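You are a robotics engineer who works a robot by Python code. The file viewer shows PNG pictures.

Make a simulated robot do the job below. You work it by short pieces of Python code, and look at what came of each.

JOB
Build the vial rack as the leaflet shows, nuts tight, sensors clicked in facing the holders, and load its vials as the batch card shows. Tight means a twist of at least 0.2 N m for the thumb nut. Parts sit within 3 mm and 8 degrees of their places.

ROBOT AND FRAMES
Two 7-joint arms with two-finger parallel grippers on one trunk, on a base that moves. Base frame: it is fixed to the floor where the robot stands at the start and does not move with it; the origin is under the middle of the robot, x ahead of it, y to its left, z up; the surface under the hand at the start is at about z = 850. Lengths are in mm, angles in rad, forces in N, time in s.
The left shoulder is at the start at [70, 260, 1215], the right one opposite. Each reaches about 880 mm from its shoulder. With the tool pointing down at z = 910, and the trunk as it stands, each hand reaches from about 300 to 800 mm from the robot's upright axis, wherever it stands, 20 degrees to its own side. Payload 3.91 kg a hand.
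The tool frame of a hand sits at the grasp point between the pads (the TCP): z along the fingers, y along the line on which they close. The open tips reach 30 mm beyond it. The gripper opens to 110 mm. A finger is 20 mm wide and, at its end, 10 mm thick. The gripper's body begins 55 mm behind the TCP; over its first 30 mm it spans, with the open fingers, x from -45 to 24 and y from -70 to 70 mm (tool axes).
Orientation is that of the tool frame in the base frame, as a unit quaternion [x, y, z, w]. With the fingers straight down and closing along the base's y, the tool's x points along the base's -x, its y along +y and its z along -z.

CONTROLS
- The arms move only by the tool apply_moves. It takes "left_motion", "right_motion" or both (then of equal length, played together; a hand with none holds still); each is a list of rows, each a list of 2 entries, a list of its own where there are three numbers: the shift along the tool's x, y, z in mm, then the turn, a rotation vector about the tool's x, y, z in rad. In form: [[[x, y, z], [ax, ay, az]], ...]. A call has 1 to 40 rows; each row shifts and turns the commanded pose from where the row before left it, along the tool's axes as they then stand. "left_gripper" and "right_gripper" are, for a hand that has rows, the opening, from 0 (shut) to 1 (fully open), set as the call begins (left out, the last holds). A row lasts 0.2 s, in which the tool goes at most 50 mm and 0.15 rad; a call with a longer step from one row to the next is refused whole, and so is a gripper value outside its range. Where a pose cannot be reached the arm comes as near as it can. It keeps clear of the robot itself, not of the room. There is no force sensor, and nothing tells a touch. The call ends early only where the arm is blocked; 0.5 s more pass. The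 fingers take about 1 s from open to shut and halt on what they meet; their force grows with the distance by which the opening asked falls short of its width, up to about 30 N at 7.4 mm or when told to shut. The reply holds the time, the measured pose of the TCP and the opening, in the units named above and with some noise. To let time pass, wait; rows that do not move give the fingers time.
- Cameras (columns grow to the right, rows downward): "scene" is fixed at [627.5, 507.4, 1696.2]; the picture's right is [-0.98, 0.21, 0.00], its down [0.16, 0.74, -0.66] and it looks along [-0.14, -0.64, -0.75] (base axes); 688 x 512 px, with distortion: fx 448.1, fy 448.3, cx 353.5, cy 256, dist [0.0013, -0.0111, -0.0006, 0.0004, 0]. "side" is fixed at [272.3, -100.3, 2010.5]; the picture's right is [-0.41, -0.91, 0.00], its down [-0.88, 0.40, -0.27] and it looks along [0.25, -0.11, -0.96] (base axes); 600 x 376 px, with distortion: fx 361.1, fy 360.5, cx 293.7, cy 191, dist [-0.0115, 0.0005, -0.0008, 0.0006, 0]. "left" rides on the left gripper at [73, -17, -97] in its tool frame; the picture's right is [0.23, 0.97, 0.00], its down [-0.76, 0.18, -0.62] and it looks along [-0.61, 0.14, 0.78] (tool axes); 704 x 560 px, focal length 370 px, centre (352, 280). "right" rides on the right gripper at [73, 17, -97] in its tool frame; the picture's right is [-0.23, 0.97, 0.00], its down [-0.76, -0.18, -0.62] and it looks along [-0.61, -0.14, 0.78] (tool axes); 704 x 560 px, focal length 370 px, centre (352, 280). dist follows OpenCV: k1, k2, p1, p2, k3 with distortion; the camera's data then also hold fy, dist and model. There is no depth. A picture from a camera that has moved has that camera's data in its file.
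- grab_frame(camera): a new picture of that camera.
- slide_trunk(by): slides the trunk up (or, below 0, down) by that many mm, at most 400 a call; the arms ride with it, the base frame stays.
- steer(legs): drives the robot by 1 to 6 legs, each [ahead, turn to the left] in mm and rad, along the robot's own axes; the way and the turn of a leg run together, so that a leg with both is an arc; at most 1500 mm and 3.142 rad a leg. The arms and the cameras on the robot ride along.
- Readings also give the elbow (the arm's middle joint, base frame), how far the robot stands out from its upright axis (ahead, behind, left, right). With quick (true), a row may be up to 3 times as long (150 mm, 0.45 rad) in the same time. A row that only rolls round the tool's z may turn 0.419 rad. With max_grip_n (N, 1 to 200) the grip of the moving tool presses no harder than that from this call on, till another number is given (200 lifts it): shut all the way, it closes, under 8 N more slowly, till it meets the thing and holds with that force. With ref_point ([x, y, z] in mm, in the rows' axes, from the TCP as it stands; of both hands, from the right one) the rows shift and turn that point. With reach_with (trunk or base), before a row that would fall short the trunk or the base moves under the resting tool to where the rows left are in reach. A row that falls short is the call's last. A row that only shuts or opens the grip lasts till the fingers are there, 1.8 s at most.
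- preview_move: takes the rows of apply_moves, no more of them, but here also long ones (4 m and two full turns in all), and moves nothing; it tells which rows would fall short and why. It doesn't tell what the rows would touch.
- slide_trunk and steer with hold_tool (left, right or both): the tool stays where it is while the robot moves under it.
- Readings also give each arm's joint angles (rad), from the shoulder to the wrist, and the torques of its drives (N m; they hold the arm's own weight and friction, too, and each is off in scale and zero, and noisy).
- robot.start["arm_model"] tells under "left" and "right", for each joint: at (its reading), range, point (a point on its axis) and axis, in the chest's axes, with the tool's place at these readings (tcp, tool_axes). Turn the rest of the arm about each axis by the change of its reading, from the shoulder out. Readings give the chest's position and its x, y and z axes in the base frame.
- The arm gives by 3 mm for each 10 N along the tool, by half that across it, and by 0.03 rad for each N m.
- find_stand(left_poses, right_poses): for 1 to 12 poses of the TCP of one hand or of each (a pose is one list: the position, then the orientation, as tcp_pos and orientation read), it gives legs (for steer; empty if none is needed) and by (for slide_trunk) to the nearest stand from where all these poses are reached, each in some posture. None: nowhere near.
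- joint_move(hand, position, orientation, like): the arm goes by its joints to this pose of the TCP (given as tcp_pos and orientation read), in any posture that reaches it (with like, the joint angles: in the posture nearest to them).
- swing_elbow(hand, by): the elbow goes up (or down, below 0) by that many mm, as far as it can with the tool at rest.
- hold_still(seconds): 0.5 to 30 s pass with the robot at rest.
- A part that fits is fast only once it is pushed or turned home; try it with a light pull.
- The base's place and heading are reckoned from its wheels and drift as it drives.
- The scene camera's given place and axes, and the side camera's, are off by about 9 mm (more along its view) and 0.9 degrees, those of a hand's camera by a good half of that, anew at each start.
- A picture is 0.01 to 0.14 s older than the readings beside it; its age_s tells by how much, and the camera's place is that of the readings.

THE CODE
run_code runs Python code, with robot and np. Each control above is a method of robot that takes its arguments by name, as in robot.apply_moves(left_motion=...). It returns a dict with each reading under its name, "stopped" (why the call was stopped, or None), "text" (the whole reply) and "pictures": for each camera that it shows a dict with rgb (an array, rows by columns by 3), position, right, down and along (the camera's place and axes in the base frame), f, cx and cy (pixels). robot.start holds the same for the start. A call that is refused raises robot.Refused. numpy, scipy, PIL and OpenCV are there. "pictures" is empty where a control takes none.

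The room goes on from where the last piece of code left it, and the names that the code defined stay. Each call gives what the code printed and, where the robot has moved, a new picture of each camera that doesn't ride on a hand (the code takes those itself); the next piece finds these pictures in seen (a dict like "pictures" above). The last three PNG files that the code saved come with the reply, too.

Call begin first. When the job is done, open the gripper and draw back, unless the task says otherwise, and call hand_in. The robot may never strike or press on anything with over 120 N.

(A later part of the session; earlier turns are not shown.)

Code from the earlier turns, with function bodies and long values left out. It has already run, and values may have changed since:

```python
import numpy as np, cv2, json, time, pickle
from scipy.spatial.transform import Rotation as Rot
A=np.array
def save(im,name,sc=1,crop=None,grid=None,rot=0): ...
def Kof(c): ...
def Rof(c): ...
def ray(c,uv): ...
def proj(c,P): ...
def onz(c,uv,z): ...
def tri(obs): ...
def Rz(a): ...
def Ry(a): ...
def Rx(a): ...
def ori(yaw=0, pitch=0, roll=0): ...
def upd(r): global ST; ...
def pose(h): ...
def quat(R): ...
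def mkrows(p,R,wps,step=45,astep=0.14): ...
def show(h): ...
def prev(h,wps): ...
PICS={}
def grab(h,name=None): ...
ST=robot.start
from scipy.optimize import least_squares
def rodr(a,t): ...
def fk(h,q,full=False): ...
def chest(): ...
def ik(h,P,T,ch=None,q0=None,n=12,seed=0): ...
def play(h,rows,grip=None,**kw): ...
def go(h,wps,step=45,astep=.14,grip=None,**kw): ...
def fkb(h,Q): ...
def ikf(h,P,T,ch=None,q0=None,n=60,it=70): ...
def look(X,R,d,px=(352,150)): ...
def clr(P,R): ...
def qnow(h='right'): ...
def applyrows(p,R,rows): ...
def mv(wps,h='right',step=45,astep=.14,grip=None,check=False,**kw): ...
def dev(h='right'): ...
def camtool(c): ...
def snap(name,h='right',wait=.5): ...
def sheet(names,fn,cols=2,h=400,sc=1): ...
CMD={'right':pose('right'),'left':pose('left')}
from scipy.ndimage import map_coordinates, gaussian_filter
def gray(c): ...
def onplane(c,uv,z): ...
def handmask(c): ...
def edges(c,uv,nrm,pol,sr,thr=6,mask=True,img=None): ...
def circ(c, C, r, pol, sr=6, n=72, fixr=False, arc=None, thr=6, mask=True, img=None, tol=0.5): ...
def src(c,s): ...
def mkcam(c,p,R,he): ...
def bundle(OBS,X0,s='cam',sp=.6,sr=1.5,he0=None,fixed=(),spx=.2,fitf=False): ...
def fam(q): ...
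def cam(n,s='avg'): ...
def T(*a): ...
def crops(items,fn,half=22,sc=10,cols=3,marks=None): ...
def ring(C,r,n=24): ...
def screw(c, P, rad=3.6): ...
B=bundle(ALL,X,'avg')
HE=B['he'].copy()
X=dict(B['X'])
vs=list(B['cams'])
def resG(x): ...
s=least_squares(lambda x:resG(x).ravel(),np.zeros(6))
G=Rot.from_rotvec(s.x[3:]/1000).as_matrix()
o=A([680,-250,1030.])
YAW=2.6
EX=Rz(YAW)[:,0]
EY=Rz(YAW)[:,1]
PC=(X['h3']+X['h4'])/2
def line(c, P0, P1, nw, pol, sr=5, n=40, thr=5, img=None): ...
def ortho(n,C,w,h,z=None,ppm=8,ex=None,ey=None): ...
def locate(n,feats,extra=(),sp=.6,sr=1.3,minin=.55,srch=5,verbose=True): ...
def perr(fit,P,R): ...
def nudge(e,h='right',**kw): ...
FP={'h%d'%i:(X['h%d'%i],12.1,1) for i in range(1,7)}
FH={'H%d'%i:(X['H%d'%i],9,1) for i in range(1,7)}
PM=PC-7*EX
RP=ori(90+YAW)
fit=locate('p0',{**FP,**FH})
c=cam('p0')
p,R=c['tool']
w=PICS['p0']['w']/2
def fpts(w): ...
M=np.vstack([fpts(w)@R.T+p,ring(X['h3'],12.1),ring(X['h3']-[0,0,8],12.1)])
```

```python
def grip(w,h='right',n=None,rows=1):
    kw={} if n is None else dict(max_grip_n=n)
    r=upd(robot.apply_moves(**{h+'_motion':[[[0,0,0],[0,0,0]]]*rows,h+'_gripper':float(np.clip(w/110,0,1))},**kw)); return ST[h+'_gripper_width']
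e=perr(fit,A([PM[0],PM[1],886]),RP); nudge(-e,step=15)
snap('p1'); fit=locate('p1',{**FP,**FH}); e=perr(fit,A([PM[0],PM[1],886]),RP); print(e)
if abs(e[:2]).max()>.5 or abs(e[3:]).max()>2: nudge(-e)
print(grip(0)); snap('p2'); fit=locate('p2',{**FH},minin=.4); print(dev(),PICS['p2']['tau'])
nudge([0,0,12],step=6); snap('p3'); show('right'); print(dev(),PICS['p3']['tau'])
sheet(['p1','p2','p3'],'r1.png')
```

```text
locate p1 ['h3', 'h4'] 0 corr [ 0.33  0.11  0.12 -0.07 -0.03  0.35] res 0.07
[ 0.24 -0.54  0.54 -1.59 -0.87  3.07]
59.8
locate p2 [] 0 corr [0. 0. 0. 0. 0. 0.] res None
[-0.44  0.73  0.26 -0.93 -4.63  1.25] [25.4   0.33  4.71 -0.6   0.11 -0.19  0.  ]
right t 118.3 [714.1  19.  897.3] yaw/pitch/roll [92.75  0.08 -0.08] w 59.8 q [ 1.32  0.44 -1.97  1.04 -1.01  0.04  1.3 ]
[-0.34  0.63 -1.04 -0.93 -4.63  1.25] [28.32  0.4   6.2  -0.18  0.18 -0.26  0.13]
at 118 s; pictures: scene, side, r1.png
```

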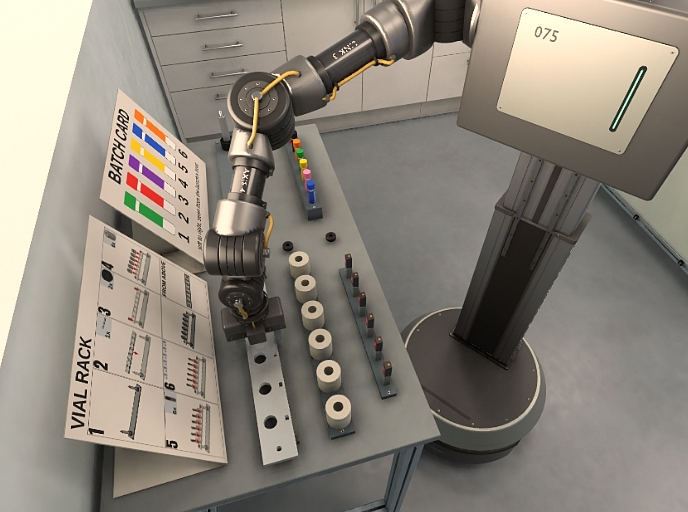

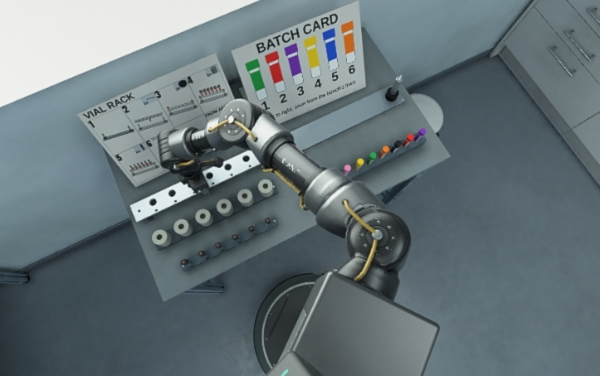

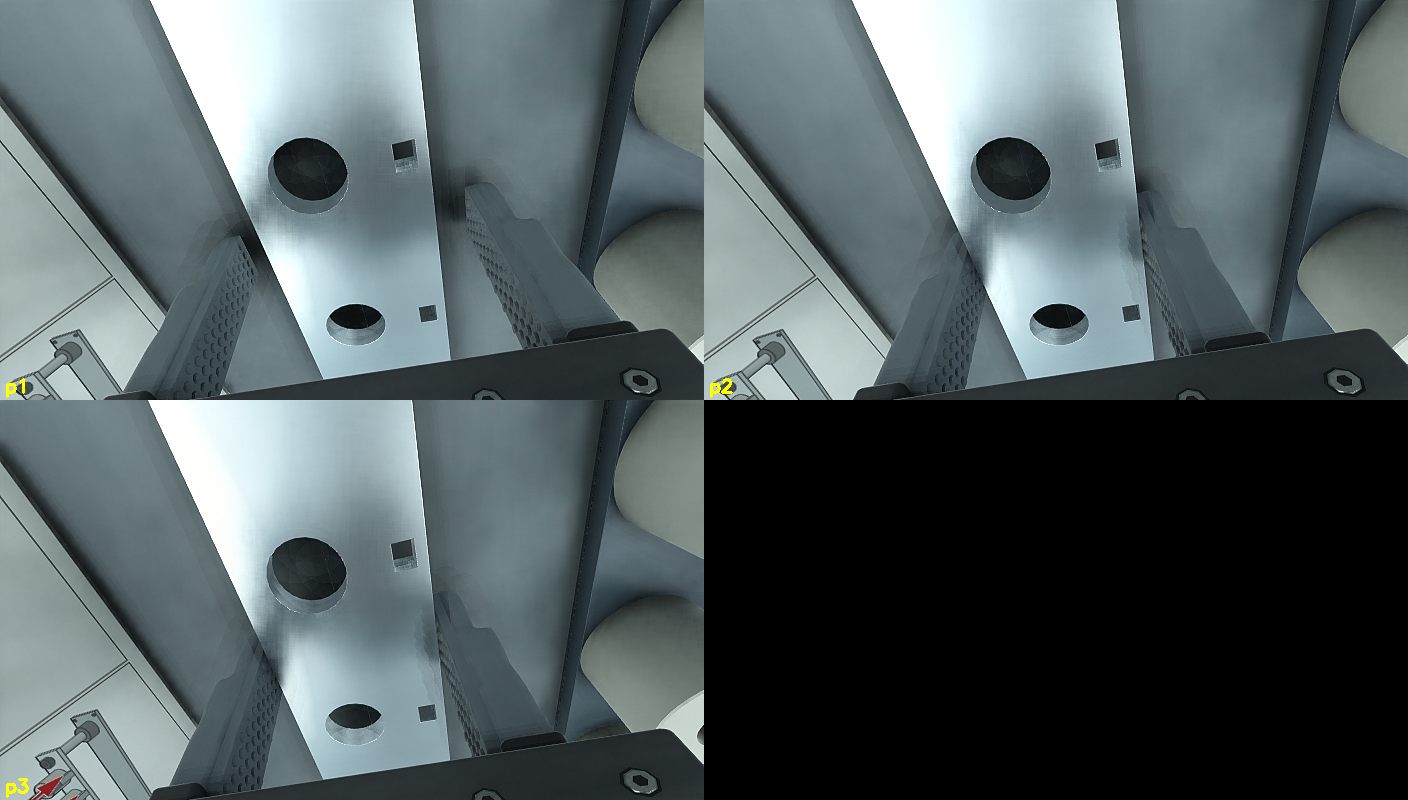

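```python
lib9 = r'''
def toolcam(n):
    c=PICS[n]; gray(c); handmask(c); return mkcam(c,np.zeros(3),np.eye(3),HE)
def m_circ(C,r,pol,n=60,arc=(0,360)):
    th=np.radians(np.linspace(arc[0],arc[1],n,endpoint=False)); U=np.c_[np.cos(th),np.sin(th),0*th]
    return np.c_[A(C)+r*U,np.c_[-U[:,1],U[:,0],0*th],U,np.full(n,pol)]
def m_line(P0,P1,nw,pol,n=30):
    t=np.linspace(0,1,n)[:,None]; d=A(P1,float)-P0
    return np.c_[A(P0)+t*d,np.tile(d/np.linalg.norm(d),(n,1)),np.tile(nw,(n,1)),np.full(n,pol)]
def m_rect(C,a,b,pol,n=8):
    C=A(C,float); o=[]
    for s in(-1,1):
        o.append(m_line(C+[s*a/2,-b*.35,0],C+[s*a/2,b*.35,0],[s,0,0],pol,n)); o.append(m_line(C+[-a*.35,s*b/2,0],C+[a*.35,s*b/2,0],[0,s,0],pol,n))
    return np.vstack(o)
def meas(c,M,t,R,sr,thr=5,mask=True,img=None):
    W=M[:,:3]@R.T+t; v=(W-c['position'])@c['along']>30; W=W[v]; M=M[v]; uv=proj(c,W); tg=proj(c,W+.05*M[:,3:6]@R.T)-uv
    nr=np.c_[tg[:,1],-tg[:,0]]; nr/=np.linalg.norm(nr,axis=1)[:,None]; nr*=np.sign(((proj(c,W+.05*M[:,6:9]@R.T)-uv)*nr).sum(1))[:,None]
    P=np.zeros_like(uv); ok=np.zeros(len(uv),bool)
    for pol in np.unique(M[:,9]):
        j=M[:,9]==pol; P[j],ok[j]=edges(c,uv[j],nr[j],pol,sr,thr,mask,img)
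    return M[ok,:3],P[ok],nr[ok]
def fitpose(c,M,t,R,sig=(3,3,3,30,30,30),srs=(6,3,2),thr=5,mask=True,img=None,neff=25):
    t0,R0_=A(t,float),R; x=np.zeros(6); mk=lambda x:(t0+x[:3],Rot.from_rotvec(x[3:]/1000).as_matrix()@R0_)
    for sr in srs:
        Q,P,nr=meas(c,M,*mk(x),sr,thr,mask,img); w=1/.25
        def f(x):
            t,R=mk(x); return np.r_[((proj(c,Q@R.T+t)-P)*nr).sum(1)*w,x/A(sig)*np.sqrt(max(1,len(Q)/neff))]
        s=least_squares(f,x,loss=lambda z:robl(z,len(Q)),f_scale=1.5 if sr<4 else 4); x=s.x
    r=s.fun[:-6]/w; inl=abs(r)<.7
    return mk(x)+(dict(n=len(Q),inl=int(inl.sum()),rms=round(float(r[inl].std()),2) if inl.any() else 9,x=np.round(x,2)),)
def robl(z,n):
    o=np.empty((3,len(z))); o[0]=np.log1p(z); o[1]=1/(1+z); o[2]=-1/(1+z)**2; o[0,n:]=z[n:]; o[1,n:]=1; o[2,n:]=0; return o
# plate frame: x away from robot, y left, z up, origin mid top
HY=[165-66*i for i in range(6)]
MPL=np.vstack([m_circ([7,y,0],12.1,1) for y in HY]+[m_line([s*30,-230,0],[s*30,230,0],[s,0,0],-1,200) for s in(-1,1)]+[m_rect([-23,y,0],6.5,8.5,1) for y in HY])
def rv(R): return 1000*Rot.from_matrix(R).as_rotvec()
'''
open('lib9.py','w').write(lib9); exec(lib9)
Rpl=Rz(YAW); t0=RP.T@(PM-A([PM[0],PM[1],886])); R0p=RP.T@Rpl
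for n in('p1','p2','p3'):
    t,R,i=fitpose(toolcam(n),MPL,t0,R0p); print(n,t,i)
nudge([0,0,140],step=20); snap('p4'); show('right')
t,R,i=fitpose(toolcam('p4'),MPL,t0,R0p); print(t,i); save(PICS['p4']['rgb'],'r1.png',1)
```

```text
p1 [-0.58  0.23 12.24] {'n': 294, 'inl': 277, 'rms': 0.21, 'x': array([-0.58,  0.23,  0.6 , -1.58, -3.8 ,  3.54])}
p2 [-0.27 -0.02 12.04] {'n': 262, 'inl': 246, 'rms': 0.24, 'x': array([-0.27, -0.02,  0.39, -1.95,  1.21,  3.77])}
p3 [-0.24 -0.04 12.05] {'n': 255, 'inl': 236, 'rms': 0.23, 'x': array([-0.24, -0.04,  0.4 , -3.48,  1.56,  3.87])}
right t 121.4 [ 713.1   19.2 1038.6] yaw/pitch/roll [92.75  0.08 -0.08] w 59.8 q [ 1.57  0.55 -1.9   1.35 -1.24  0.07  1.44]
[-0.19 -0.07 11.98] {'n': 255, 'inl': 237, 'rms': 0.27, 'x': array([-0.19, -0.07,  0.34, -3.95,  1.35,  3.75])}
at 121 s; pictures: scene, side, r1.png
```

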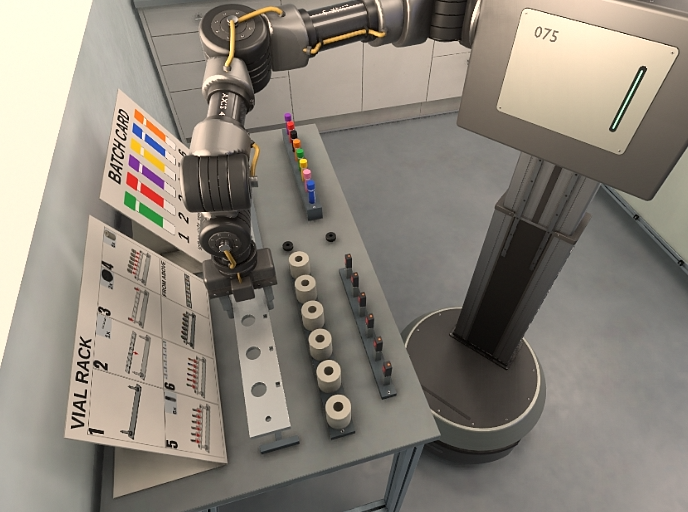

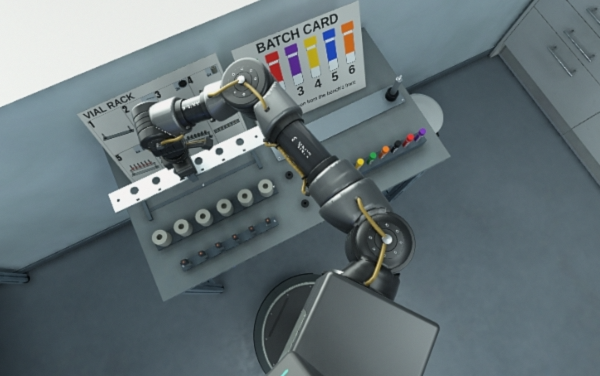

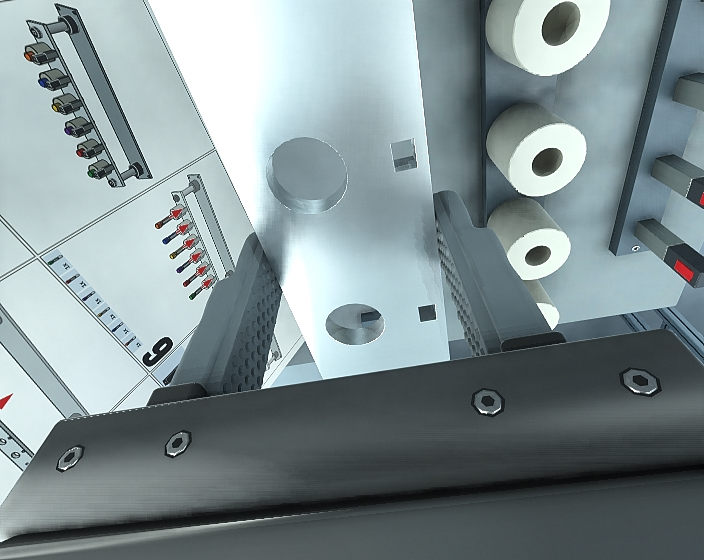

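```python
PH=(A([-0.22,-0.05,12.02]),Rot.from_rotvec(A([-3,1.4,3.8])/1000).as_matrix()@R0p)   # plate in hand
RC=(X['tL']+X['tR'])/2; RYAW=np.degrees(np.arctan2(X['tR'][0]-X['tL'][0],X['tL'][1]-X['tR'][1])); print(RC,RYAW)
def tool_for(t,R,IH): Rt=R@IH[1].T; return A(t)-Rt@IH[0],Rt
def platepose(z): return tool_for([RC[0],RC[1],z],Rz(RYAW),PH)
P,R=platepose(1026)
mv([(P,R)],step=30,check=True); snap('p5'); show('right'); print(dev())
P,R=platepose(1003)
mv([(P,R)],step=10,check=True); snap('p6'); show('right'); print(dev())
def ends(n):
    p,R=cam(n)['tool']; t,Q,i=fitpose(toolcam(n),MPL,*PH)
    out=[p+R@(t+Q@[0,y,-10]) for y in(215,-215)]
    print(n,'inhand',i['x'],i['inl'],'L',out[0]-X['tL'],'R',out[1]-X['tR'],'dev',dev()); return out
ends('p5');ends('p6'); save(PICS['p6']['rgb'],'r1.png',1.5)
```

```text
[ 737.66 -495.17  986.45] 2.540892571923987
right t 126.6 [ 733.6 -494.6 1036.5] yaw/pitch/roll [92.43  0.16 -0.  ] w 59.8 q [ 1.55  1.64 -1.88  1.46 -1.24  0.04  0.46]
[-3.99  0.81 -1.52  1.3   3.   -5.72]
right t 128.1 [ 735.  -495.  1013.6] yaw/pitch/roll [92.43  0.16 -0.  ] w 59.8 q [ 1.5   1.62 -1.93  1.44 -1.15  0.06  0.48]
[-2.59  0.41 -1.42  1.3   3.   -5.72]
p5 inhand [-0.07 -0.   -0.01 -1.27  1.2   0.47] 241 L [-1.71  1.2  28.98] R [-4.31  0.96 27.83] dev [-2.59  0.41 -1.42  1.3   3.   -5.72]
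p6 inhand [-0.08  0.    0.   -0.84  1.05  0.49] 243 L [-1.28  1.15  5.65] R [-3.45  0.93  4.52] dev [-2.59  0.41 -1.42  1.3   3.   -5.72]
at 128 s; pictures: scene, side, r1.png
```

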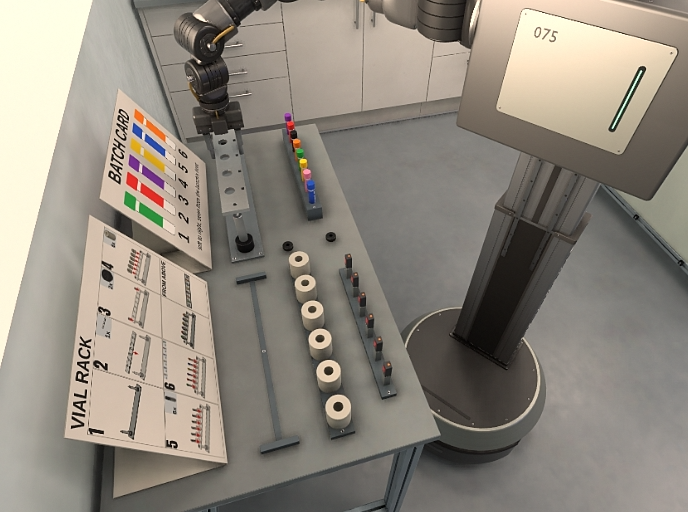

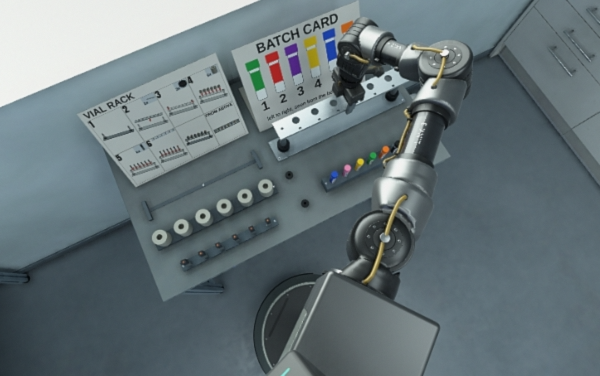

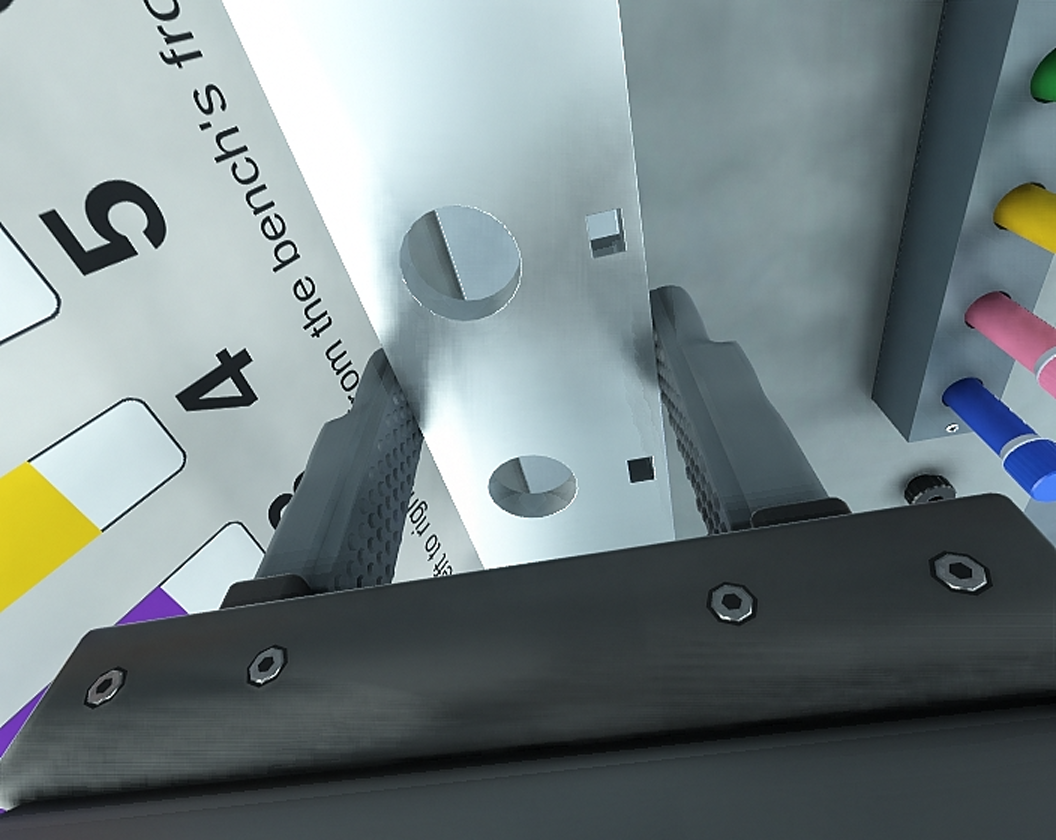

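```python
RX=Rz(RYAW)[:,0]; RY=Rz(RYAW)[:,1]
sv,e=T(('c6',(262,189)),('c3',(477,297)),('c7',(73,242))); print(sv,e)
ob=[(n,screw(cam(n),sv)) for n in('c3','c6','c7')]; print(ob); ob=[o for o in ob if o[1] is not None]
sv,e=T(*ob); print(sv,e); X['sv']=sv
sv2,e=T(('c7',(573,104)),('c9',(421,303)),('c10',(148,225))); ob=[(n,screw(cam(n),sv2)) for n in('c7','c9','c10')]; ob=[o for o in ob if o[1] is not None]; X['sv2'],e=T(*ob); print(X['sv2'],e)
BC=(X['sLf']+X['sLb']+X['sRf']+X['sRb'])/4; print(BC,RC)
for n in('c2','c3','c4','c8','c9','c10','c11','p5','p6'):
    c=cam(n)
    for sg in(1,-1):
        C=A([RC[0],RC[1],859.5])+sg*40*RX
        t,d=line(c,C-240*RY,C+240*RY,RX*sg,-1,7,240,thr=8)
        if len(d)>5:
            m=np.median(d); k=abs(d-m)<.8; pf=np.polyfit((t[k]-.5)*480,d[k],1)
            print(n,sg,len(d),k.sum(),round(m,2),'y',((t[k]-.5)*480)[[0,-1]],'slope',round(pf[0]*1000,2))
for n in('p5','p6'):
    print(n,screw(cam(n),sv),proj(cam(n),sv))
```

```text
[ 541.21 -350.54  891.43] [0.88 0.33 0.62]
[('c3', None), ('c6', array([261.5 , 188.35])), ('c7', None)]
Traceback (most recent call last):
  File "code33", line 5, in <module>
    sv,e=T(*ob); print(sv,e); X['sv']=sv
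         ~^^^^^
  File "code24", line 6, in T
    def T(*a): return tri([(cam(n),uv) for n,uv in a])
                      ~~~^^^^^^^^^^^^^^^^^^^^^^^^^^^^^
numpy.linalg.LinAlgError: Singular matrix
at 128 s; pictures: none, as the robot has not moved
```

```python
sv=A([541.2,-350.5,891.4])
crops([(n,sv) for n in('c3','c6','c7','p5','p6')],'r1.png',half=12,sc=14,cols=5,marks=A([sv]))
BC=(X['sLf']+X['sLb']+X['sRf']+X['sRb'])/4; print(BC,RC)
for n in('c2','c3','c4','c8','c9','c10','c11','p5','p6'):
    c=cam(n)
    for sg in(1,-1):
        C=A([RC[0],RC[1],859.5])+sg*40*RX
        t,d=line(c,C-240*RY,C+240*RY,RX*sg,-1,7,240,thr=8)
        if len(d)>5:
            m=np.median(d); k=abs(d-m)<.8
            if k.sum()<4: continue
            pf=np.polyfit((t[k]-.5)*480,d[k],1)
            print(n,sg,len(d),k.sum(),round(m,2),'y',((t[k]-.5)*480)[[0,-1]],'slope',round(pf[0]*1000,2))
C=A([RC[0],RC[1],859.5])+40*RX
crops([('p6',(305,175)),('p6',(355,325)),('c11',(420,170))],'r2.png',half=44,sc=6,marks=A([C+RY*y for y in range(-240,240,8)]))
```

```text
[ 737.62 -495.07  860.7 ] [ 737.66 -495.17  986.45]
c2 1 139 139 -0.47 y [-37.15 240.  ] slope -1.1
c2 -1 138 138 -0.83 y [-37.15 240.  ] slope 1.36
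c3 1 49 49 -0.5 y [139.58 240.  ] slope -1.87
c3 -1 123 114 -1.44 y [-19.08 240.  ] slope 3.2
c4 1 58 58 -0.93 y [125.52 240.  ] slope -2.36
c4 -1 47 47 -0.38 y [147.62 240.  ] slope 1.22
c8 1 166 166 -1.14 y [-240.     91.38] slope -2.93
c8 -1 165 163 -0.21 y [-240.     89.37] slope 3.68
c9 1 156 156 -0.49 y [-240.    71.3] slope -0.22
c9 -1 191 184 -1.0 y [-240.    155.65] slope 1.9
c10 1 56 56 -0.66 y [-240.   -129.54] slope -1.49
c10 -1 67 67 -0.76 y [-240.   -107.45] slope 0.28
c11 1 146 146 -1.04 y [-240.     51.21] slope -1.08
c11 -1 151 151 -0.34 y [-240.     73.31] slope 0.45
p5 1 46 44 -1.49 y [  3.01 205.86] slope -0.57
p5 -1 32 9 1.87 y [ 97.41 125.52] slope 20.08
p6 1 42 38 -1.31 y [ -3.01 179.75] slope -0.32
p6 -1 32 15 -0.25 y [ 15.06 187.78] slope -2.57
at 128 s; pictures: r1.png, r2.png
```

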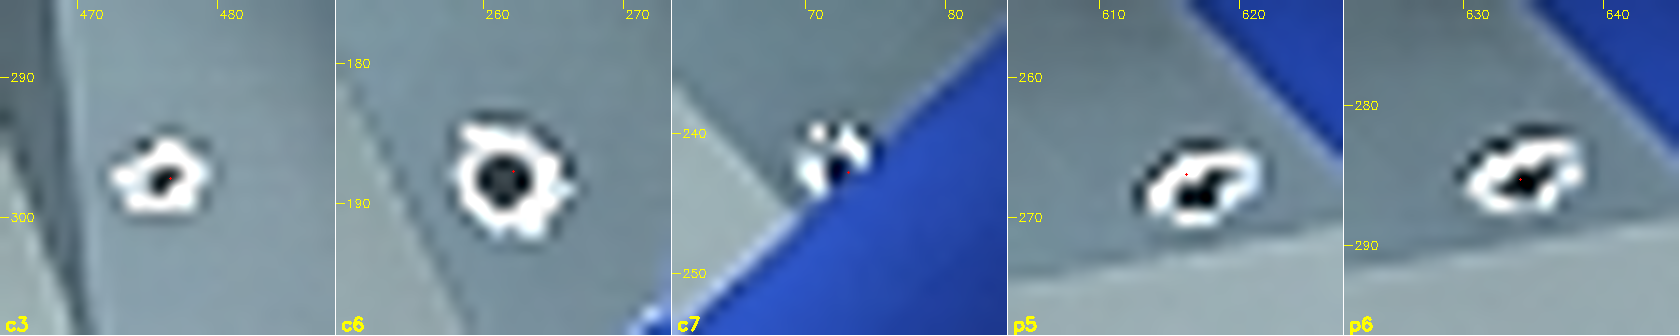

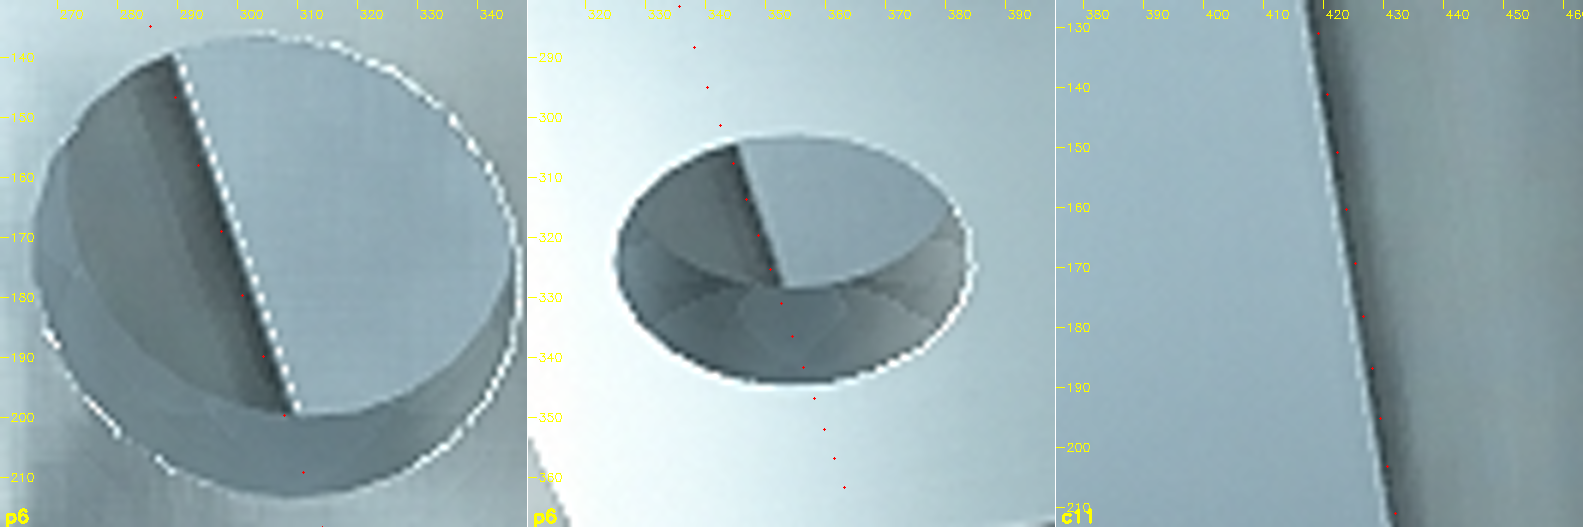

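```python
X['sv'],e=T(('c3',(476.2,297.2)),('c6',(261.5,188.3)),('c7',(72.2,242.3))); print(X['sv'],e)
def screw2(c,P,r1=2.0,r0=.6,rg=3):
    uv=proj(c,P); G=gray(c); a=proj(c,P+ring([0,0,0],r1,16))-uv; b=proj(c,P+np.vstack([ring([0,0,0],r0,8),[[0,0,0]]]))-uv
    s=np.arange(-rg,rg+.01,.1); Q=uv+np.stack(np.meshgrid(s,s),-1).reshape(-1,2)
    f=lambda o:map_coordinates(G,[Q[:,None,1]+o[:,1],Q[:,None,0]+o[:,0]],order=1).mean(1)
    sc=f(a)-f(b); return Q[sc.argmax()],sc.max()
def locbase(n):
    PICS[n].pop('fit',None); c=cam(n); p0,R0_=c['tool']; C=A([RC[0],RC[1],859.5])+39.3*RX
    # keep only the edge seen through the holes
    t,Q,_=fitpose(toolcam(n),MPL,*PH)
    M=m_line(C-240*RY,C+240*RY,RX,-1,600); Wp,P,nr=meas(c,M,np.zeros(3),np.eye(3),6,8); tc=toolcam(n); keep=np.ones(len(P),bool)
    for dz in(0,-10):
        q=(onplane(tc,P,t[2]-dz)-t)@Q; keep&=np.min([np.hypot(q[:,0]-7,q[:,1]-y) for y in HY],0)<10.5
    Wp,P,nr=Wp[keep],P[keep],nr[keep]; uv,s=screw2(c,X['sv'])
    mk=lambda x:(p0+x[:3],Rot.from_rotvec(x[3:]/1000).as_matrix()@R0_)
    def f(x):
        cc=mkcam({'cx':352.,'cy':280.},*mk(x),HE)
        return np.r_[x/A([.5]*3+[1.2]*3),((proj(cc,Wp)-P)*nr).sum(1)/(.25*np.sqrt(max(len(P),1)/3)),(proj(cc,X['sv'])-uv)/.5]
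    S_=least_squares(f,np.zeros(6),loss='soft_l1'); PICS[n]['fit']=mk(S_.x); print('  loc',len(P),round(s),S_.x)
    return ends(n)
def fixplate(o,z):
    L,Rr=o[0]-X['tL'],o[1]-X['tR']; m=(L+Rr)/2
    return A([-m[0],-m[1],z-m[2],-(L[2]-Rr[2])/.43,0,(L[0]-Rr[0])/.43])
locbase('p5'); o=locbase('p6')
for i in range(3):
    e=fixplate(o,4); print('nudge',e); nudge(e); snap('p7%d'%i); o=locbase('p7%d'%i)
    if max(np.hypot(*(o[0]-X['tL'])[:2]),np.hypot(*(o[1]-X['tR'])[:2]))<.4: break
```

```text
[ 541.37 -350.    891.45] [0.04 0.4  0.39]
  loc 87 100 [ 0.66 -0.19 -0.27 -0.35 -0.89 -0.15]
p5 inhand [-0.07 -0.   -0.01 -1.27  1.2   0.47] 241 L [-0.99  1.   28.62] R [-3.66  0.76 27.64] dev [-2.59  0.41 -1.42  1.3   3.   -5.72]
  loc 76 101 [ 0.49  0.09  0.11  0.13 -0.28 -0.25]
p6 inhand [-0.08  0.    0.   -0.84  1.05  0.49] 243 L [-0.73  1.25  5.78] R [-3.    1.02  4.6 ] dev [-2.59  0.41 -1.42  1.3   3.   -5.72]
nudge [ 1.87 -1.14 -1.19 -2.75  0.    5.29]
  loc 78 104 [ 0.14  0.18 -0.1   0.04 -0.13 -0.38]
p70 inhand [-0.1   0.    0.02 -0.57  0.95  0.42] 239 L [-0.45 -0.37  3.74] R [ 0.77 -0.45  3.26] dev [-2.15  0.45 -1.43  2.8  -4.1  -1.08]
nudge [-0.16  0.41  0.5  -1.12  0.   -2.83]
  loc 78 93 [ 0.65  0.01 -0.18 -0.05 -0.61 -0.92]
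p71 inhand [-0.1   0.    0.02 -0.69  1.08  0.5 ] 240 L [-0.71  0.57  4.9 ] R [0.81 0.51 4.69] dev [-2.4   1.24 -0.62  3.92 -4.11  1.76]
nudge [-0.05 -0.54 -0.8  -0.48  0.   -3.52]
  loc 78 104 [ 0.59  0.47  0.15  0.31 -0.16 -0.47]
p72 inhand [-0.08  0.    0.01 -0.97  0.96  0.4 ] 241 L [ 0.86 -0.84  4.31] R [-1.85 -1.08  3.58] dev [-2.65  0.98 -1.43  5.84 -5.51 -4.65]
at 131 s; pictures: scene, side
```

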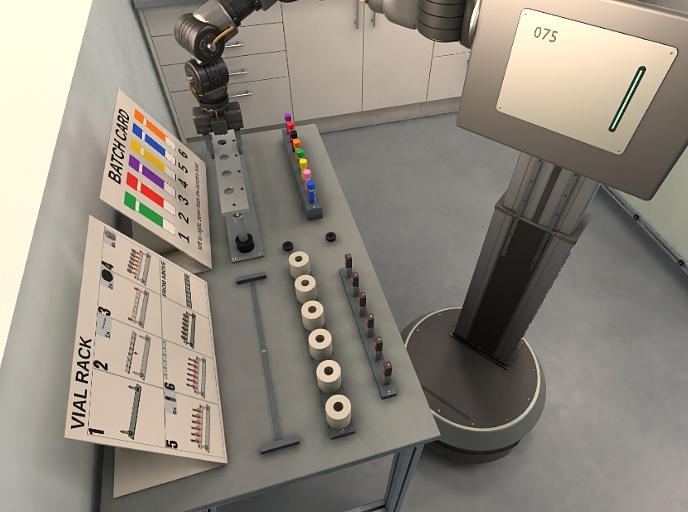

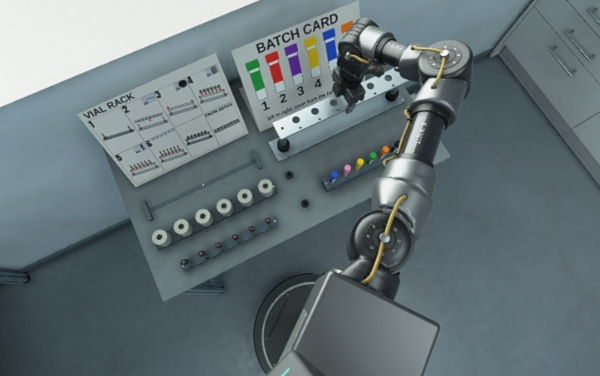

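```python
snap('p8',wait=1.5); o=locbase('p8')
for i in range(2):
    nudge([0,0,0]); snap('p8%d'%i); o=locbase('p8%d'%i)
for i in range(2):
    nudge([0,0,.3*(-1)**i]); snap('p9%d'%i); o=locbase('p9%d'%i)
```

```text
loc 78 107 [ 0.59  0.51  0.17  0.34 -0.14 -0.51]
p8 inhand [-0.08  0.    0.01 -0.86  0.87  0.36] 240 L [ 0.87 -0.9   4.35] R [-1.86 -1.14  3.57] dev [-2.65  0.88 -1.43  5.84 -5.51 -4.65]
  loc 78 107 [ 0.6   0.49  0.18  0.35 -0.14 -0.52]
p80 inhand [-0.08  0.    0.01 -0.75  0.89  0.35] 241 L [ 0.9  -0.91  4.36] R [-1.84 -1.15  3.59] dev [-2.65  0.88 -1.43  5.84 -5.51 -4.65]
  loc 78 105 [ 0.6   0.5   0.18  0.34 -0.14 -0.49]
p81 inhand [-0.08 -0.    0.01 -0.7   0.81  0.38] 241 L [ 0.89 -0.9   4.37] R [-1.84 -1.14  3.57] dev [-2.65  0.88 -1.43  5.84 -5.51 -4.65]
  loc 78 107 [ 0.6   0.51  0.17  0.34 -0.14 -0.47]
p90 inhand [-0.09  0.    0.02 -0.77  0.96  0.33] 241 L [ 0.87 -0.88  4.33] R [-1.83 -1.13  3.59] dev [-2.65  0.88 -1.73  5.84 -5.51 -4.65]
  loc 78 103 [ 0.59  0.47  0.22  0.37 -0.13 -0.49]
p91 inhand [-0.08 -0.    0.01 -0.64  0.86  0.39] 241 L [ 0.89 -0.94  4.41] R [-1.85 -1.18  3.62] dev [-2.65  0.88 -1.43  5.84 -5.51 -4.65]
at 136 s; pictures: scene, side
```

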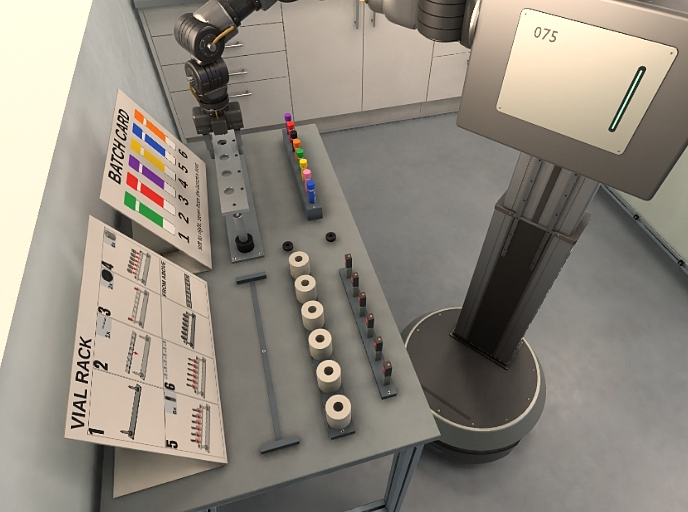

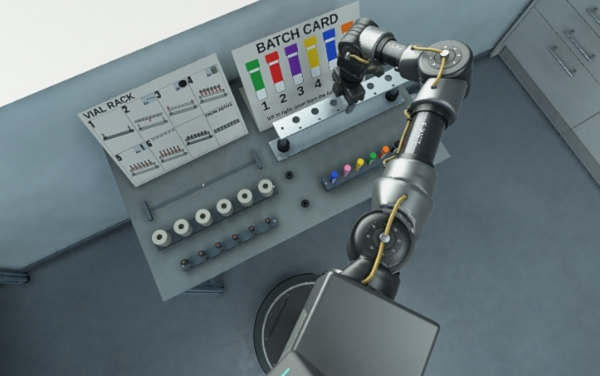

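```python
def settle(e,up=4,h='right'):
    p,R=CMD[h]; e=np.r_[e,np.zeros(6-len(e))]; q=p+e[:3]; Q=Rot.from_rotvec(e[3:]/1000).as_matrix()@R
    return mv([(q+[0,0,up],Q),(q+[0,0,up],Q),(q+[0,0,up/2],Q),(q,Q)],h)
for i in range(6):
    e=fixplate(o,3)*A([.9,.9,1,.5,0,.55]); print('nudge',e); settle(e); snap('pa%d'%i); o=locbase('pa%d'%i)
    if max(np.hypot(*(o[0]-X['tL'])[:2]),np.hypot(*(o[1]-X['tR'])[:2]))<.45: break
```

```text
nudge [ 0.43  0.95 -1.01 -0.92  0.    3.51]
  loc 77 108 [-0.85  0.23 -0.58 -0.09  0.34 -0.36]
pa0 inhand [-0.08 -0.    0.01 -1.03  0.88  0.38] 241 L [0.8  0.67 3.05] R [-1.42  0.44  2.23] dev [-1.28  0.82 -0.41  6.77 -5.5  -8.15]
nudge [ 0.28 -0.5   0.36 -0.96  0.    2.84]
  loc 76 106 [-0.39 -0.01  0.06  0.03  0.39  0.31]
pa1 inhand [-0.07  0.    0.01 -0.81  0.68  0.3 ] 240 L [0.11 0.31 1.47] R [1.46 0.26 4.42] dev [-1.46  1.62 -1.47 -2.36  1.33 -2.53]
nudge [-0.7  -0.25  0.05  3.43  0.   -1.72]
  loc 77 99 [-0.26  0.05 -0.52 -0.16  0.04 -0.47]
pa2 inhand [-0.06 -0.    0.   -1.07  0.61  0.29] 240 L [-1.06 -0.78  4.21] R [ 0.69 -0.83  3.12] dev [-1.55 -0.22 -0.92  2.69  1.56  2.03]
nudge [ 0.17  0.73 -0.66 -1.27  0.   -2.23]
  loc 76 109 [-0.77  0.29 -0.29  0.08  0.44 -0.56]
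pa3 inhand [-0.06 -0.    0.   -1.18  0.62  0.25] 241 L [-0.71  0.2   3.09] R [0.98 0.15 1.76] dev [-1.32  0.15 -1.86  3.96  1.56  4.26]
nudge [-0.12 -0.16  0.57 -1.54  0.   -2.16]
  loc 78 101 [-0.2   0.04 -0.31 -0.17  0.05 -0.05]
pa4 inhand [-0.08  0.    0.01 -1.03  0.92  0.26] 241 L [1.55 0.37 4.09] R [-0.64  0.15  2.45] dev [-1.59  1.61 -1.03  8.35  1.6  -4.89]
nudge [-0.41 -0.24 -0.27 -1.91  0.    2.8 ]
  loc 75 112 [ 0.12  0.45  0.22  0.5   0.17 -0.95]
pa5 inhand [-0.06 -0.   -0.   -1.23  0.62  0.2 ] 241 L [0.09 0.06 1.8 ] R [-1.71 -0.14  3.82] dev [-2.29  0.25 -0.86  0.32  2.78 -4.88]
at 146 s; pictures: scene, side
```

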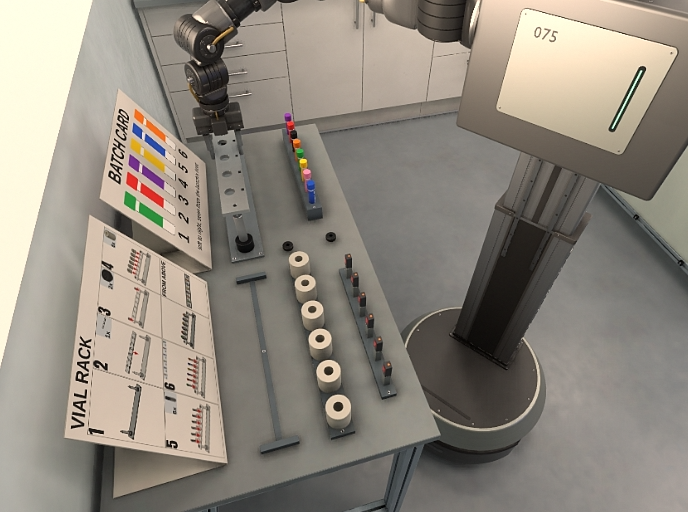

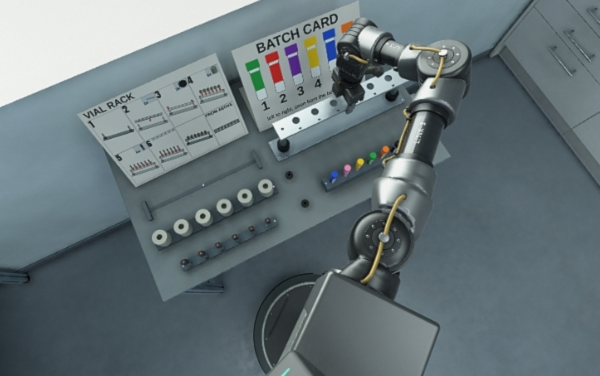

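```python
for n in ['p0','p1','p2','p3','p4','p5','p6','p70','p71','p72','p8','p90','p91']+['pa%d'%i for i in range(6)]:
    c=PICS[n]; p,R=cam(n)['tool']; pc,Rc=c['cmd']; pk,Rk=camtool(c)
    print(n.ljust(4),'cmd',pc,rv(Rc@RP.T),'| true',p,rv(R@RP.T),'| cam',rv(Rk@RP.T),'|',np.round(c['q'],3).tolist(),c['chest'][0])
```

```text
p0   cmd [714.3   19.25 930.  ] [0. 0. 0.] | true [713.92  20.66 929.13] [-0.78 -2.38 -4.52] | cam [-1.24 -1.61 -3.91] | [1.377, 0.463, -1.972, 1.124, -1.058, 0.042, 1.353] [  64.2 -120.4 1388. ]
p1   cmd [714.68  17.83 886.87] [0.78 2.38 4.52] | true [714.54  18.71 886.54] [-1.59 -0.87  3.07] | cam [-2.54 -1.41  2.73] | [1.295, 0.415, -1.988, 0.995, -0.993, 0.058, 1.286] [  64.3 -120.3 1388. ]
p2   cmd [714.44  18.37 886.34] [2.38 3.24 1.45] | true [714.68  18.94 886.2 ] [ 1.4  -0.31  3.27] | cam [1.37 0.41 3.66] | [1.295, 0.419, -1.986, 0.998, -0.99, 0.054, 1.286] [  64.2 -120.5 1388. ]
p3   cmd [714.44  18.37 898.34] [2.38 3.24 1.45] | true [714.78  17.95 897.65] [ 2.14 -0.85  3.23] | cam [ 2.6  -0.49  3.58] | [1.316, 0.438, -1.974, 1.044, -1.012, 0.044, 1.3] [  63.8 -118.4 1388.2]
p4   cmd [ 714.44   18.37 1038.34] [2.38 3.24 1.45] | true [ 713.77   19.3  1038.06] [ 1.35 -1.63  4.44] | cam [ 1.29 -1.8   5.61] | [1.567, 0.552, -1.902, 1.347, -1.243, 0.07, 1.443] [  63.9 -118.4 1388. ]
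p5   cmd [ 737.59 -495.41 1038.02] [ 1.53 -2.93  2.77] | true [ 735.34 -494.61 1036.58] [ 2.68 -0.07 -2.98] | cam [ 3.17  1.32 -2.75] | [1.555, 1.644, -1.883, 1.461, -1.244, 0.038, 0.464] [  65.8 -121.1 1387. ]
p6   cmd [ 737.59 -495.41 1015.02] [ 1.53 -2.93  2.77] | true [ 735.8  -494.38 1013.66] [ 2.97 -0.04 -2.05] | cam [ 2.86  0.36 -1.03] | [1.504, 1.62, -1.932, 1.443, -1.145, 0.058, 0.476] [  65.8 -120.8 1387. ]
p70  cmd [ 739.45 -496.55 1013.83] [-1.2  -2.93  8.06] | true [ 737.68 -495.91 1011.99] [ 1.53 -6.36  6.01] | cam [ 1.43 -5.68  6.  ] | [1.499, 1.618, -1.936, 1.438, -1.131, 0.056, 0.466] [  65.8 -120.8 1387. ]
p71  cmd [ 739.3  -496.14 1014.32] [-2.33 -2.92  5.24] | true [ 737.56 -494.95 1013.29] [ 1.04 -6.87  6.79] | cam [ 0.77 -5.74  8.2 ] | [1.503, 1.62, -1.932, 1.442, -1.136, 0.054, 0.466] [  65.8 -120.9 1387. ]
p72  cmd [ 739.25 -496.68 1013.53] [-2.81 -2.91  1.71] | true [ 737.02 -496.45 1012.42] [ 2.09 -6.72 -3.14] | cam [ 0.96 -5.31 -2.48] | [1.499, 1.62, -1.934, 1.44, -1.133, 0.056, 0.475] [  65.7 -120.9 1387. ]
p8   cmd [ 739.25 -496.68 1013.53] [-2.81 -2.91  1.71] | true [ 737.02 -496.52 1012.44] [ 2.12 -6.68 -3.23] | cam [ 0.96 -5.28 -2.57] | [1.499, 1.62, -1.934, 1.44, -1.133, 0.056, 0.475] [  65.8 -120.9 1387. ]
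p90  cmd [ 739.25 -496.68 1013.83] [-2.81 -2.91  1.71] | true [ 737.03 -496.51 1012.45] [ 2.12 -6.68 -3.19] | cam [ 0.96 -5.28 -2.57] | [1.499, 1.62, -1.934, 1.44, -1.133, 0.056, 0.475] [  65.8 -120.9 1387. ]
p91  cmd [ 739.25 -496.68 1013.53] [-2.81 -2.91  1.71] | true [ 737.03 -496.56 1012.49] [ 2.15 -6.69 -3.23] | cam [ 0.96 -5.32 -2.6 ] | [1.499, 1.62, -1.934, 1.44, -1.133, 0.056, 0.475] [  65.8 -120.9 1387. ]
pa0  cmd [ 739.68 -495.72 1012.51] [-3.73 -2.92  5.22] | true [ 737.22 -494.94 1011.12] [ 2.22 -6.17 -2.02] | cam [ 1.83 -5.24 -0.8 ] | [1.494, 1.616, -1.936, 1.44, -1.127, 0.056, 0.478] [  65.8 -120.9 1387. ]
pa1  cmd [ 739.96 -496.22 1012.87] [-4.68 -2.92  8.06] | true [ 738.4  -495.01 1011.43] [-6.92 -1.88  6.21] | cam [-6.9  -2.73  6.14] | [1.492, 1.611, -1.93, 1.435, -1.136, 0.052, 0.469] [  65.8 -120.9 1387. ]
pa2  cmd [ 739.25 -496.48 1012.92] [-1.25 -2.93  6.33] | true [ 737.42 -496.29 1012.13] [ 2.47 -2.97  7.1 ] | cam [ 3.42 -4.1   7.04] | [1.489, 1.618, -1.927, 1.436, -1.133, 0.061, 0.464] [  65.9 -120.8 1387. ]
pa3  cmd [ 739.42 -495.75 1012.26] [-2.53 -2.93  4.1 ] | true [ 737.73 -495.33 1010.9 ] [ 3.04 -3.43  6.93] | cam [ 3.97 -5.52  6.92] | [1.484, 1.614, -1.925, 1.435, -1.127, 0.061, 0.466] [  65.8 -120.9 1387. ]
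pa4  cmd [ 739.29 -495.91 1012.83] [-4.07 -2.92  1.94] | true [ 738.08 -495.28 1011.75] [ 3.98 -1.62 -2.09] | cam [ 4.07 -1.9  -1.43] | [1.482, 1.614, -1.92, 1.435, -1.133, 0.063, 0.473] [  65.9 -120.8 1387. ]
pa5  cmd [ 738.89 -496.15 1012.56] [-5.97 -2.92  4.75] | true [ 736.86 -495.36 1011.28] [-4.9   0.33 -1.24] | cam [-5.22  0.35 -0.4 ] | [1.478, 1.613, -1.918, 1.438, -1.138, 0.056, 0.478] [  65.8 -120.9 1387. ]
at 146 s; pictures: none, as the robot has not moved
```

```python
Rc=Rot.from_rotvec(A([-1.25,-2.0,6.5])/1000).as_matrix()@RP
mv([([739.4,-495.75,1016],Rc),([739.4,-495.75,1016],Rc),([739.4,-495.75,1012.3],Rc)],step=2); snap('pb0'); o=locbase('pb0')
if max(np.hypot(*(o[0]-X['tL'])[:2]),np.hypot(*(o[1]-X['tR'])[:2]))<1.3:
    for i in range(3):
        nudge([0,0,-2],step=1); snap('pb%d'%(i+1)); o=locbase('pb%d'%(i+1)); print(PICS['pb%d'%(i+1)]['tau'])
```

```text
loc 78 100 [ 0.07  0.14 -0.26 -0.02 -0.16 -0.66]
pb0 inhand [-0.07 -0.    0.   -1.26  0.83  0.25] 241 L [-0.85  0.66  4.39] R [0.89 0.61 2.58] dev [-2.4   1.35  0.5   6.97 -0.67  1.86]
  loc 74 97 [ 0.54  0.24  0.09  0.2  -0.24 -0.48]
pb1 inhand [-0.05 -0.   -0.01 -1.34  0.6   0.17] 240 L [-1.17  0.47  1.5 ] R [ 0.54  0.42 -0.4 ] dev [-2.7   1.25 -0.7   6.97 -0.67  1.86]
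[ 9.05  2.37  7.83 -0.47  0.12 -0.24  0.12]
  loc 75 101 [ 0.45  0.24 -0.02  0.15 -0.27 -0.67]
pb2 inhand [-0.05 -0.   -0.01 -1.52  0.64  0.21] 240 L [-0.79  0.1  -0.19] R [ 0.58  0.04 -2.8 ] dev [-1.2   0.35 -0.8   8.35  0.78  1.86]
[ 8.99  2.61  7.58 -0.39  0.11 -0.22  0.07]
  loc 73 103 [ 0.35  0.17 -0.1   0.03 -0.3  -0.48]
pb3 inhand [-0.06 -0.   -0.   -1.04  0.52  0.19] 240 L [-0.32  0.55 -2.2 ] R [ 0.68  0.46 -4.16] dev [-2.2   0.55 -1.4   6.97 -0.68 -0.96]
[ 9.06  1.89  7.81 -0.48  0.19 -0.24  0.13]
at 151 s; pictures: scene, side
```

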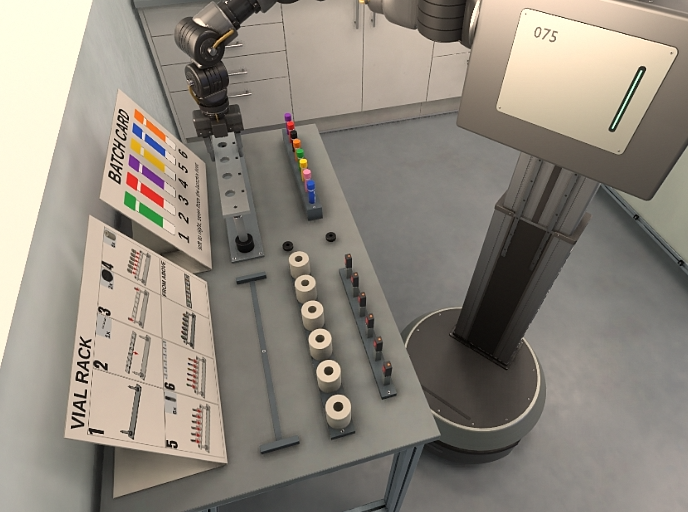

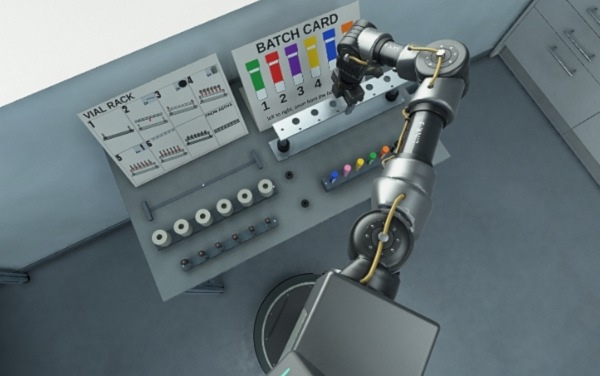

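```python
for i in range(4,11):
    nudge([0,0,-3 if i<8 else -2],step=1.5); snap('pb%d'%i); o=locbase('pb%d'%i); print(PICS['pb%d'%i]['tau'])
    if dev()[2]>.9: break
```

```text
loc 73 104 [ 0.81  0.33 -0.08  0.1  -0.38 -0.71]
pb4 inhand [-0.08 -0.    0.01 -0.89  0.63  0.2 ] 242 L [-0.43  0.21 -4.83] R [ 0.93  0.15 -7.19] dev [-3.   -0.45 -0.4   8.35  0.78  1.86]
[ 9.2   2.95  7.72 -0.48  0.14 -0.25  0.13]
  loc 69 99 [ 0.44  0.05 -0.36 -0.13 -0.57 -0.81]
pb5 inhand [-0.05  0.   -0.   -1.61  0.58  0.06] 241 L [-0.86  0.23 -8.28] R [  0.87   0.18 -10.28] dev [-2.2   0.25 -0.9   6.97 -0.67  1.86]
[ 9.18  3.22  7.66 -0.42  0.13 -0.21  0.06]
  loc 68 103 [ 0.44  0.26 -0.27 -0.09 -0.41 -0.45]
pb6 inhand [-0.05  0.    0.01 -1.61  0.51  0.06] 240 L [  0.38   0.19 -10.98] R [  0.77   0.08 -13.37] dev [-2.1   0.25 -1.1   8.35  0.77 -0.96]
[ 9.45  3.27  7.63 -0.53  0.22 -0.25  0.05]
  loc 66 101 [ 0.32  0.11 -0.52 -0.24 -0.51 -0.39]
pb7 inhand [-0.08  0.    0.02 -1.61  0.8   0.06] 242 L [ -0.32  -0.02 -13.85] R [  0.65  -0.11 -15.74] dev [-2.1   0.85 -0.2   6.97 -0.68 -0.96]
[ 8.97  3.61  7.4  -0.64  0.21 -0.28  0.07]
  loc 63 96 [-0.27  0.36 -0.    0.34  0.41 -1.14]
pb8 inhand [-0.06  0.    0.01 -0.83  0.39  0.17] 242 L [ -0.71   0.32 -16.21] R [  0.95   0.27 -18.29] dev [-1.6   0.65 -1.    6.97 -0.67  1.86]
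[ 8.93  3.63  7.59 -0.59  0.16 -0.24  0.16]
  loc 63 112 [-0.12  0.04 -0.18 -0.13  0.02  0.06]
pb9 inhand [-0.09  0.    0.03 -0.27  0.63  0.19] 240 L [ -0.35   0.85 -17.35] R [  0.7    0.77 -19.06] dev [-1.6   0.95  0.    6.97 -0.68 -0.96]
[ 8.4   2.71  6.66 -0.04  0.18  0.1   0.09]
  loc 63 112 [-0.12  0.12 -0.24 -0.12  0.03 -0.05]
pb10 inhand [-0.08 -0.    0.03 -0.2   0.38  0.1 ] 239 L [ -0.32   0.92 -17.35] R [  0.73   0.84 -19.17] dev [-1.6   0.95  2.    6.97 -0.68 -0.96]
[ 7.21  2.93  5.46  0.37 -0.12  0.22  0.07]
at 160 s; pictures: scene, side
```

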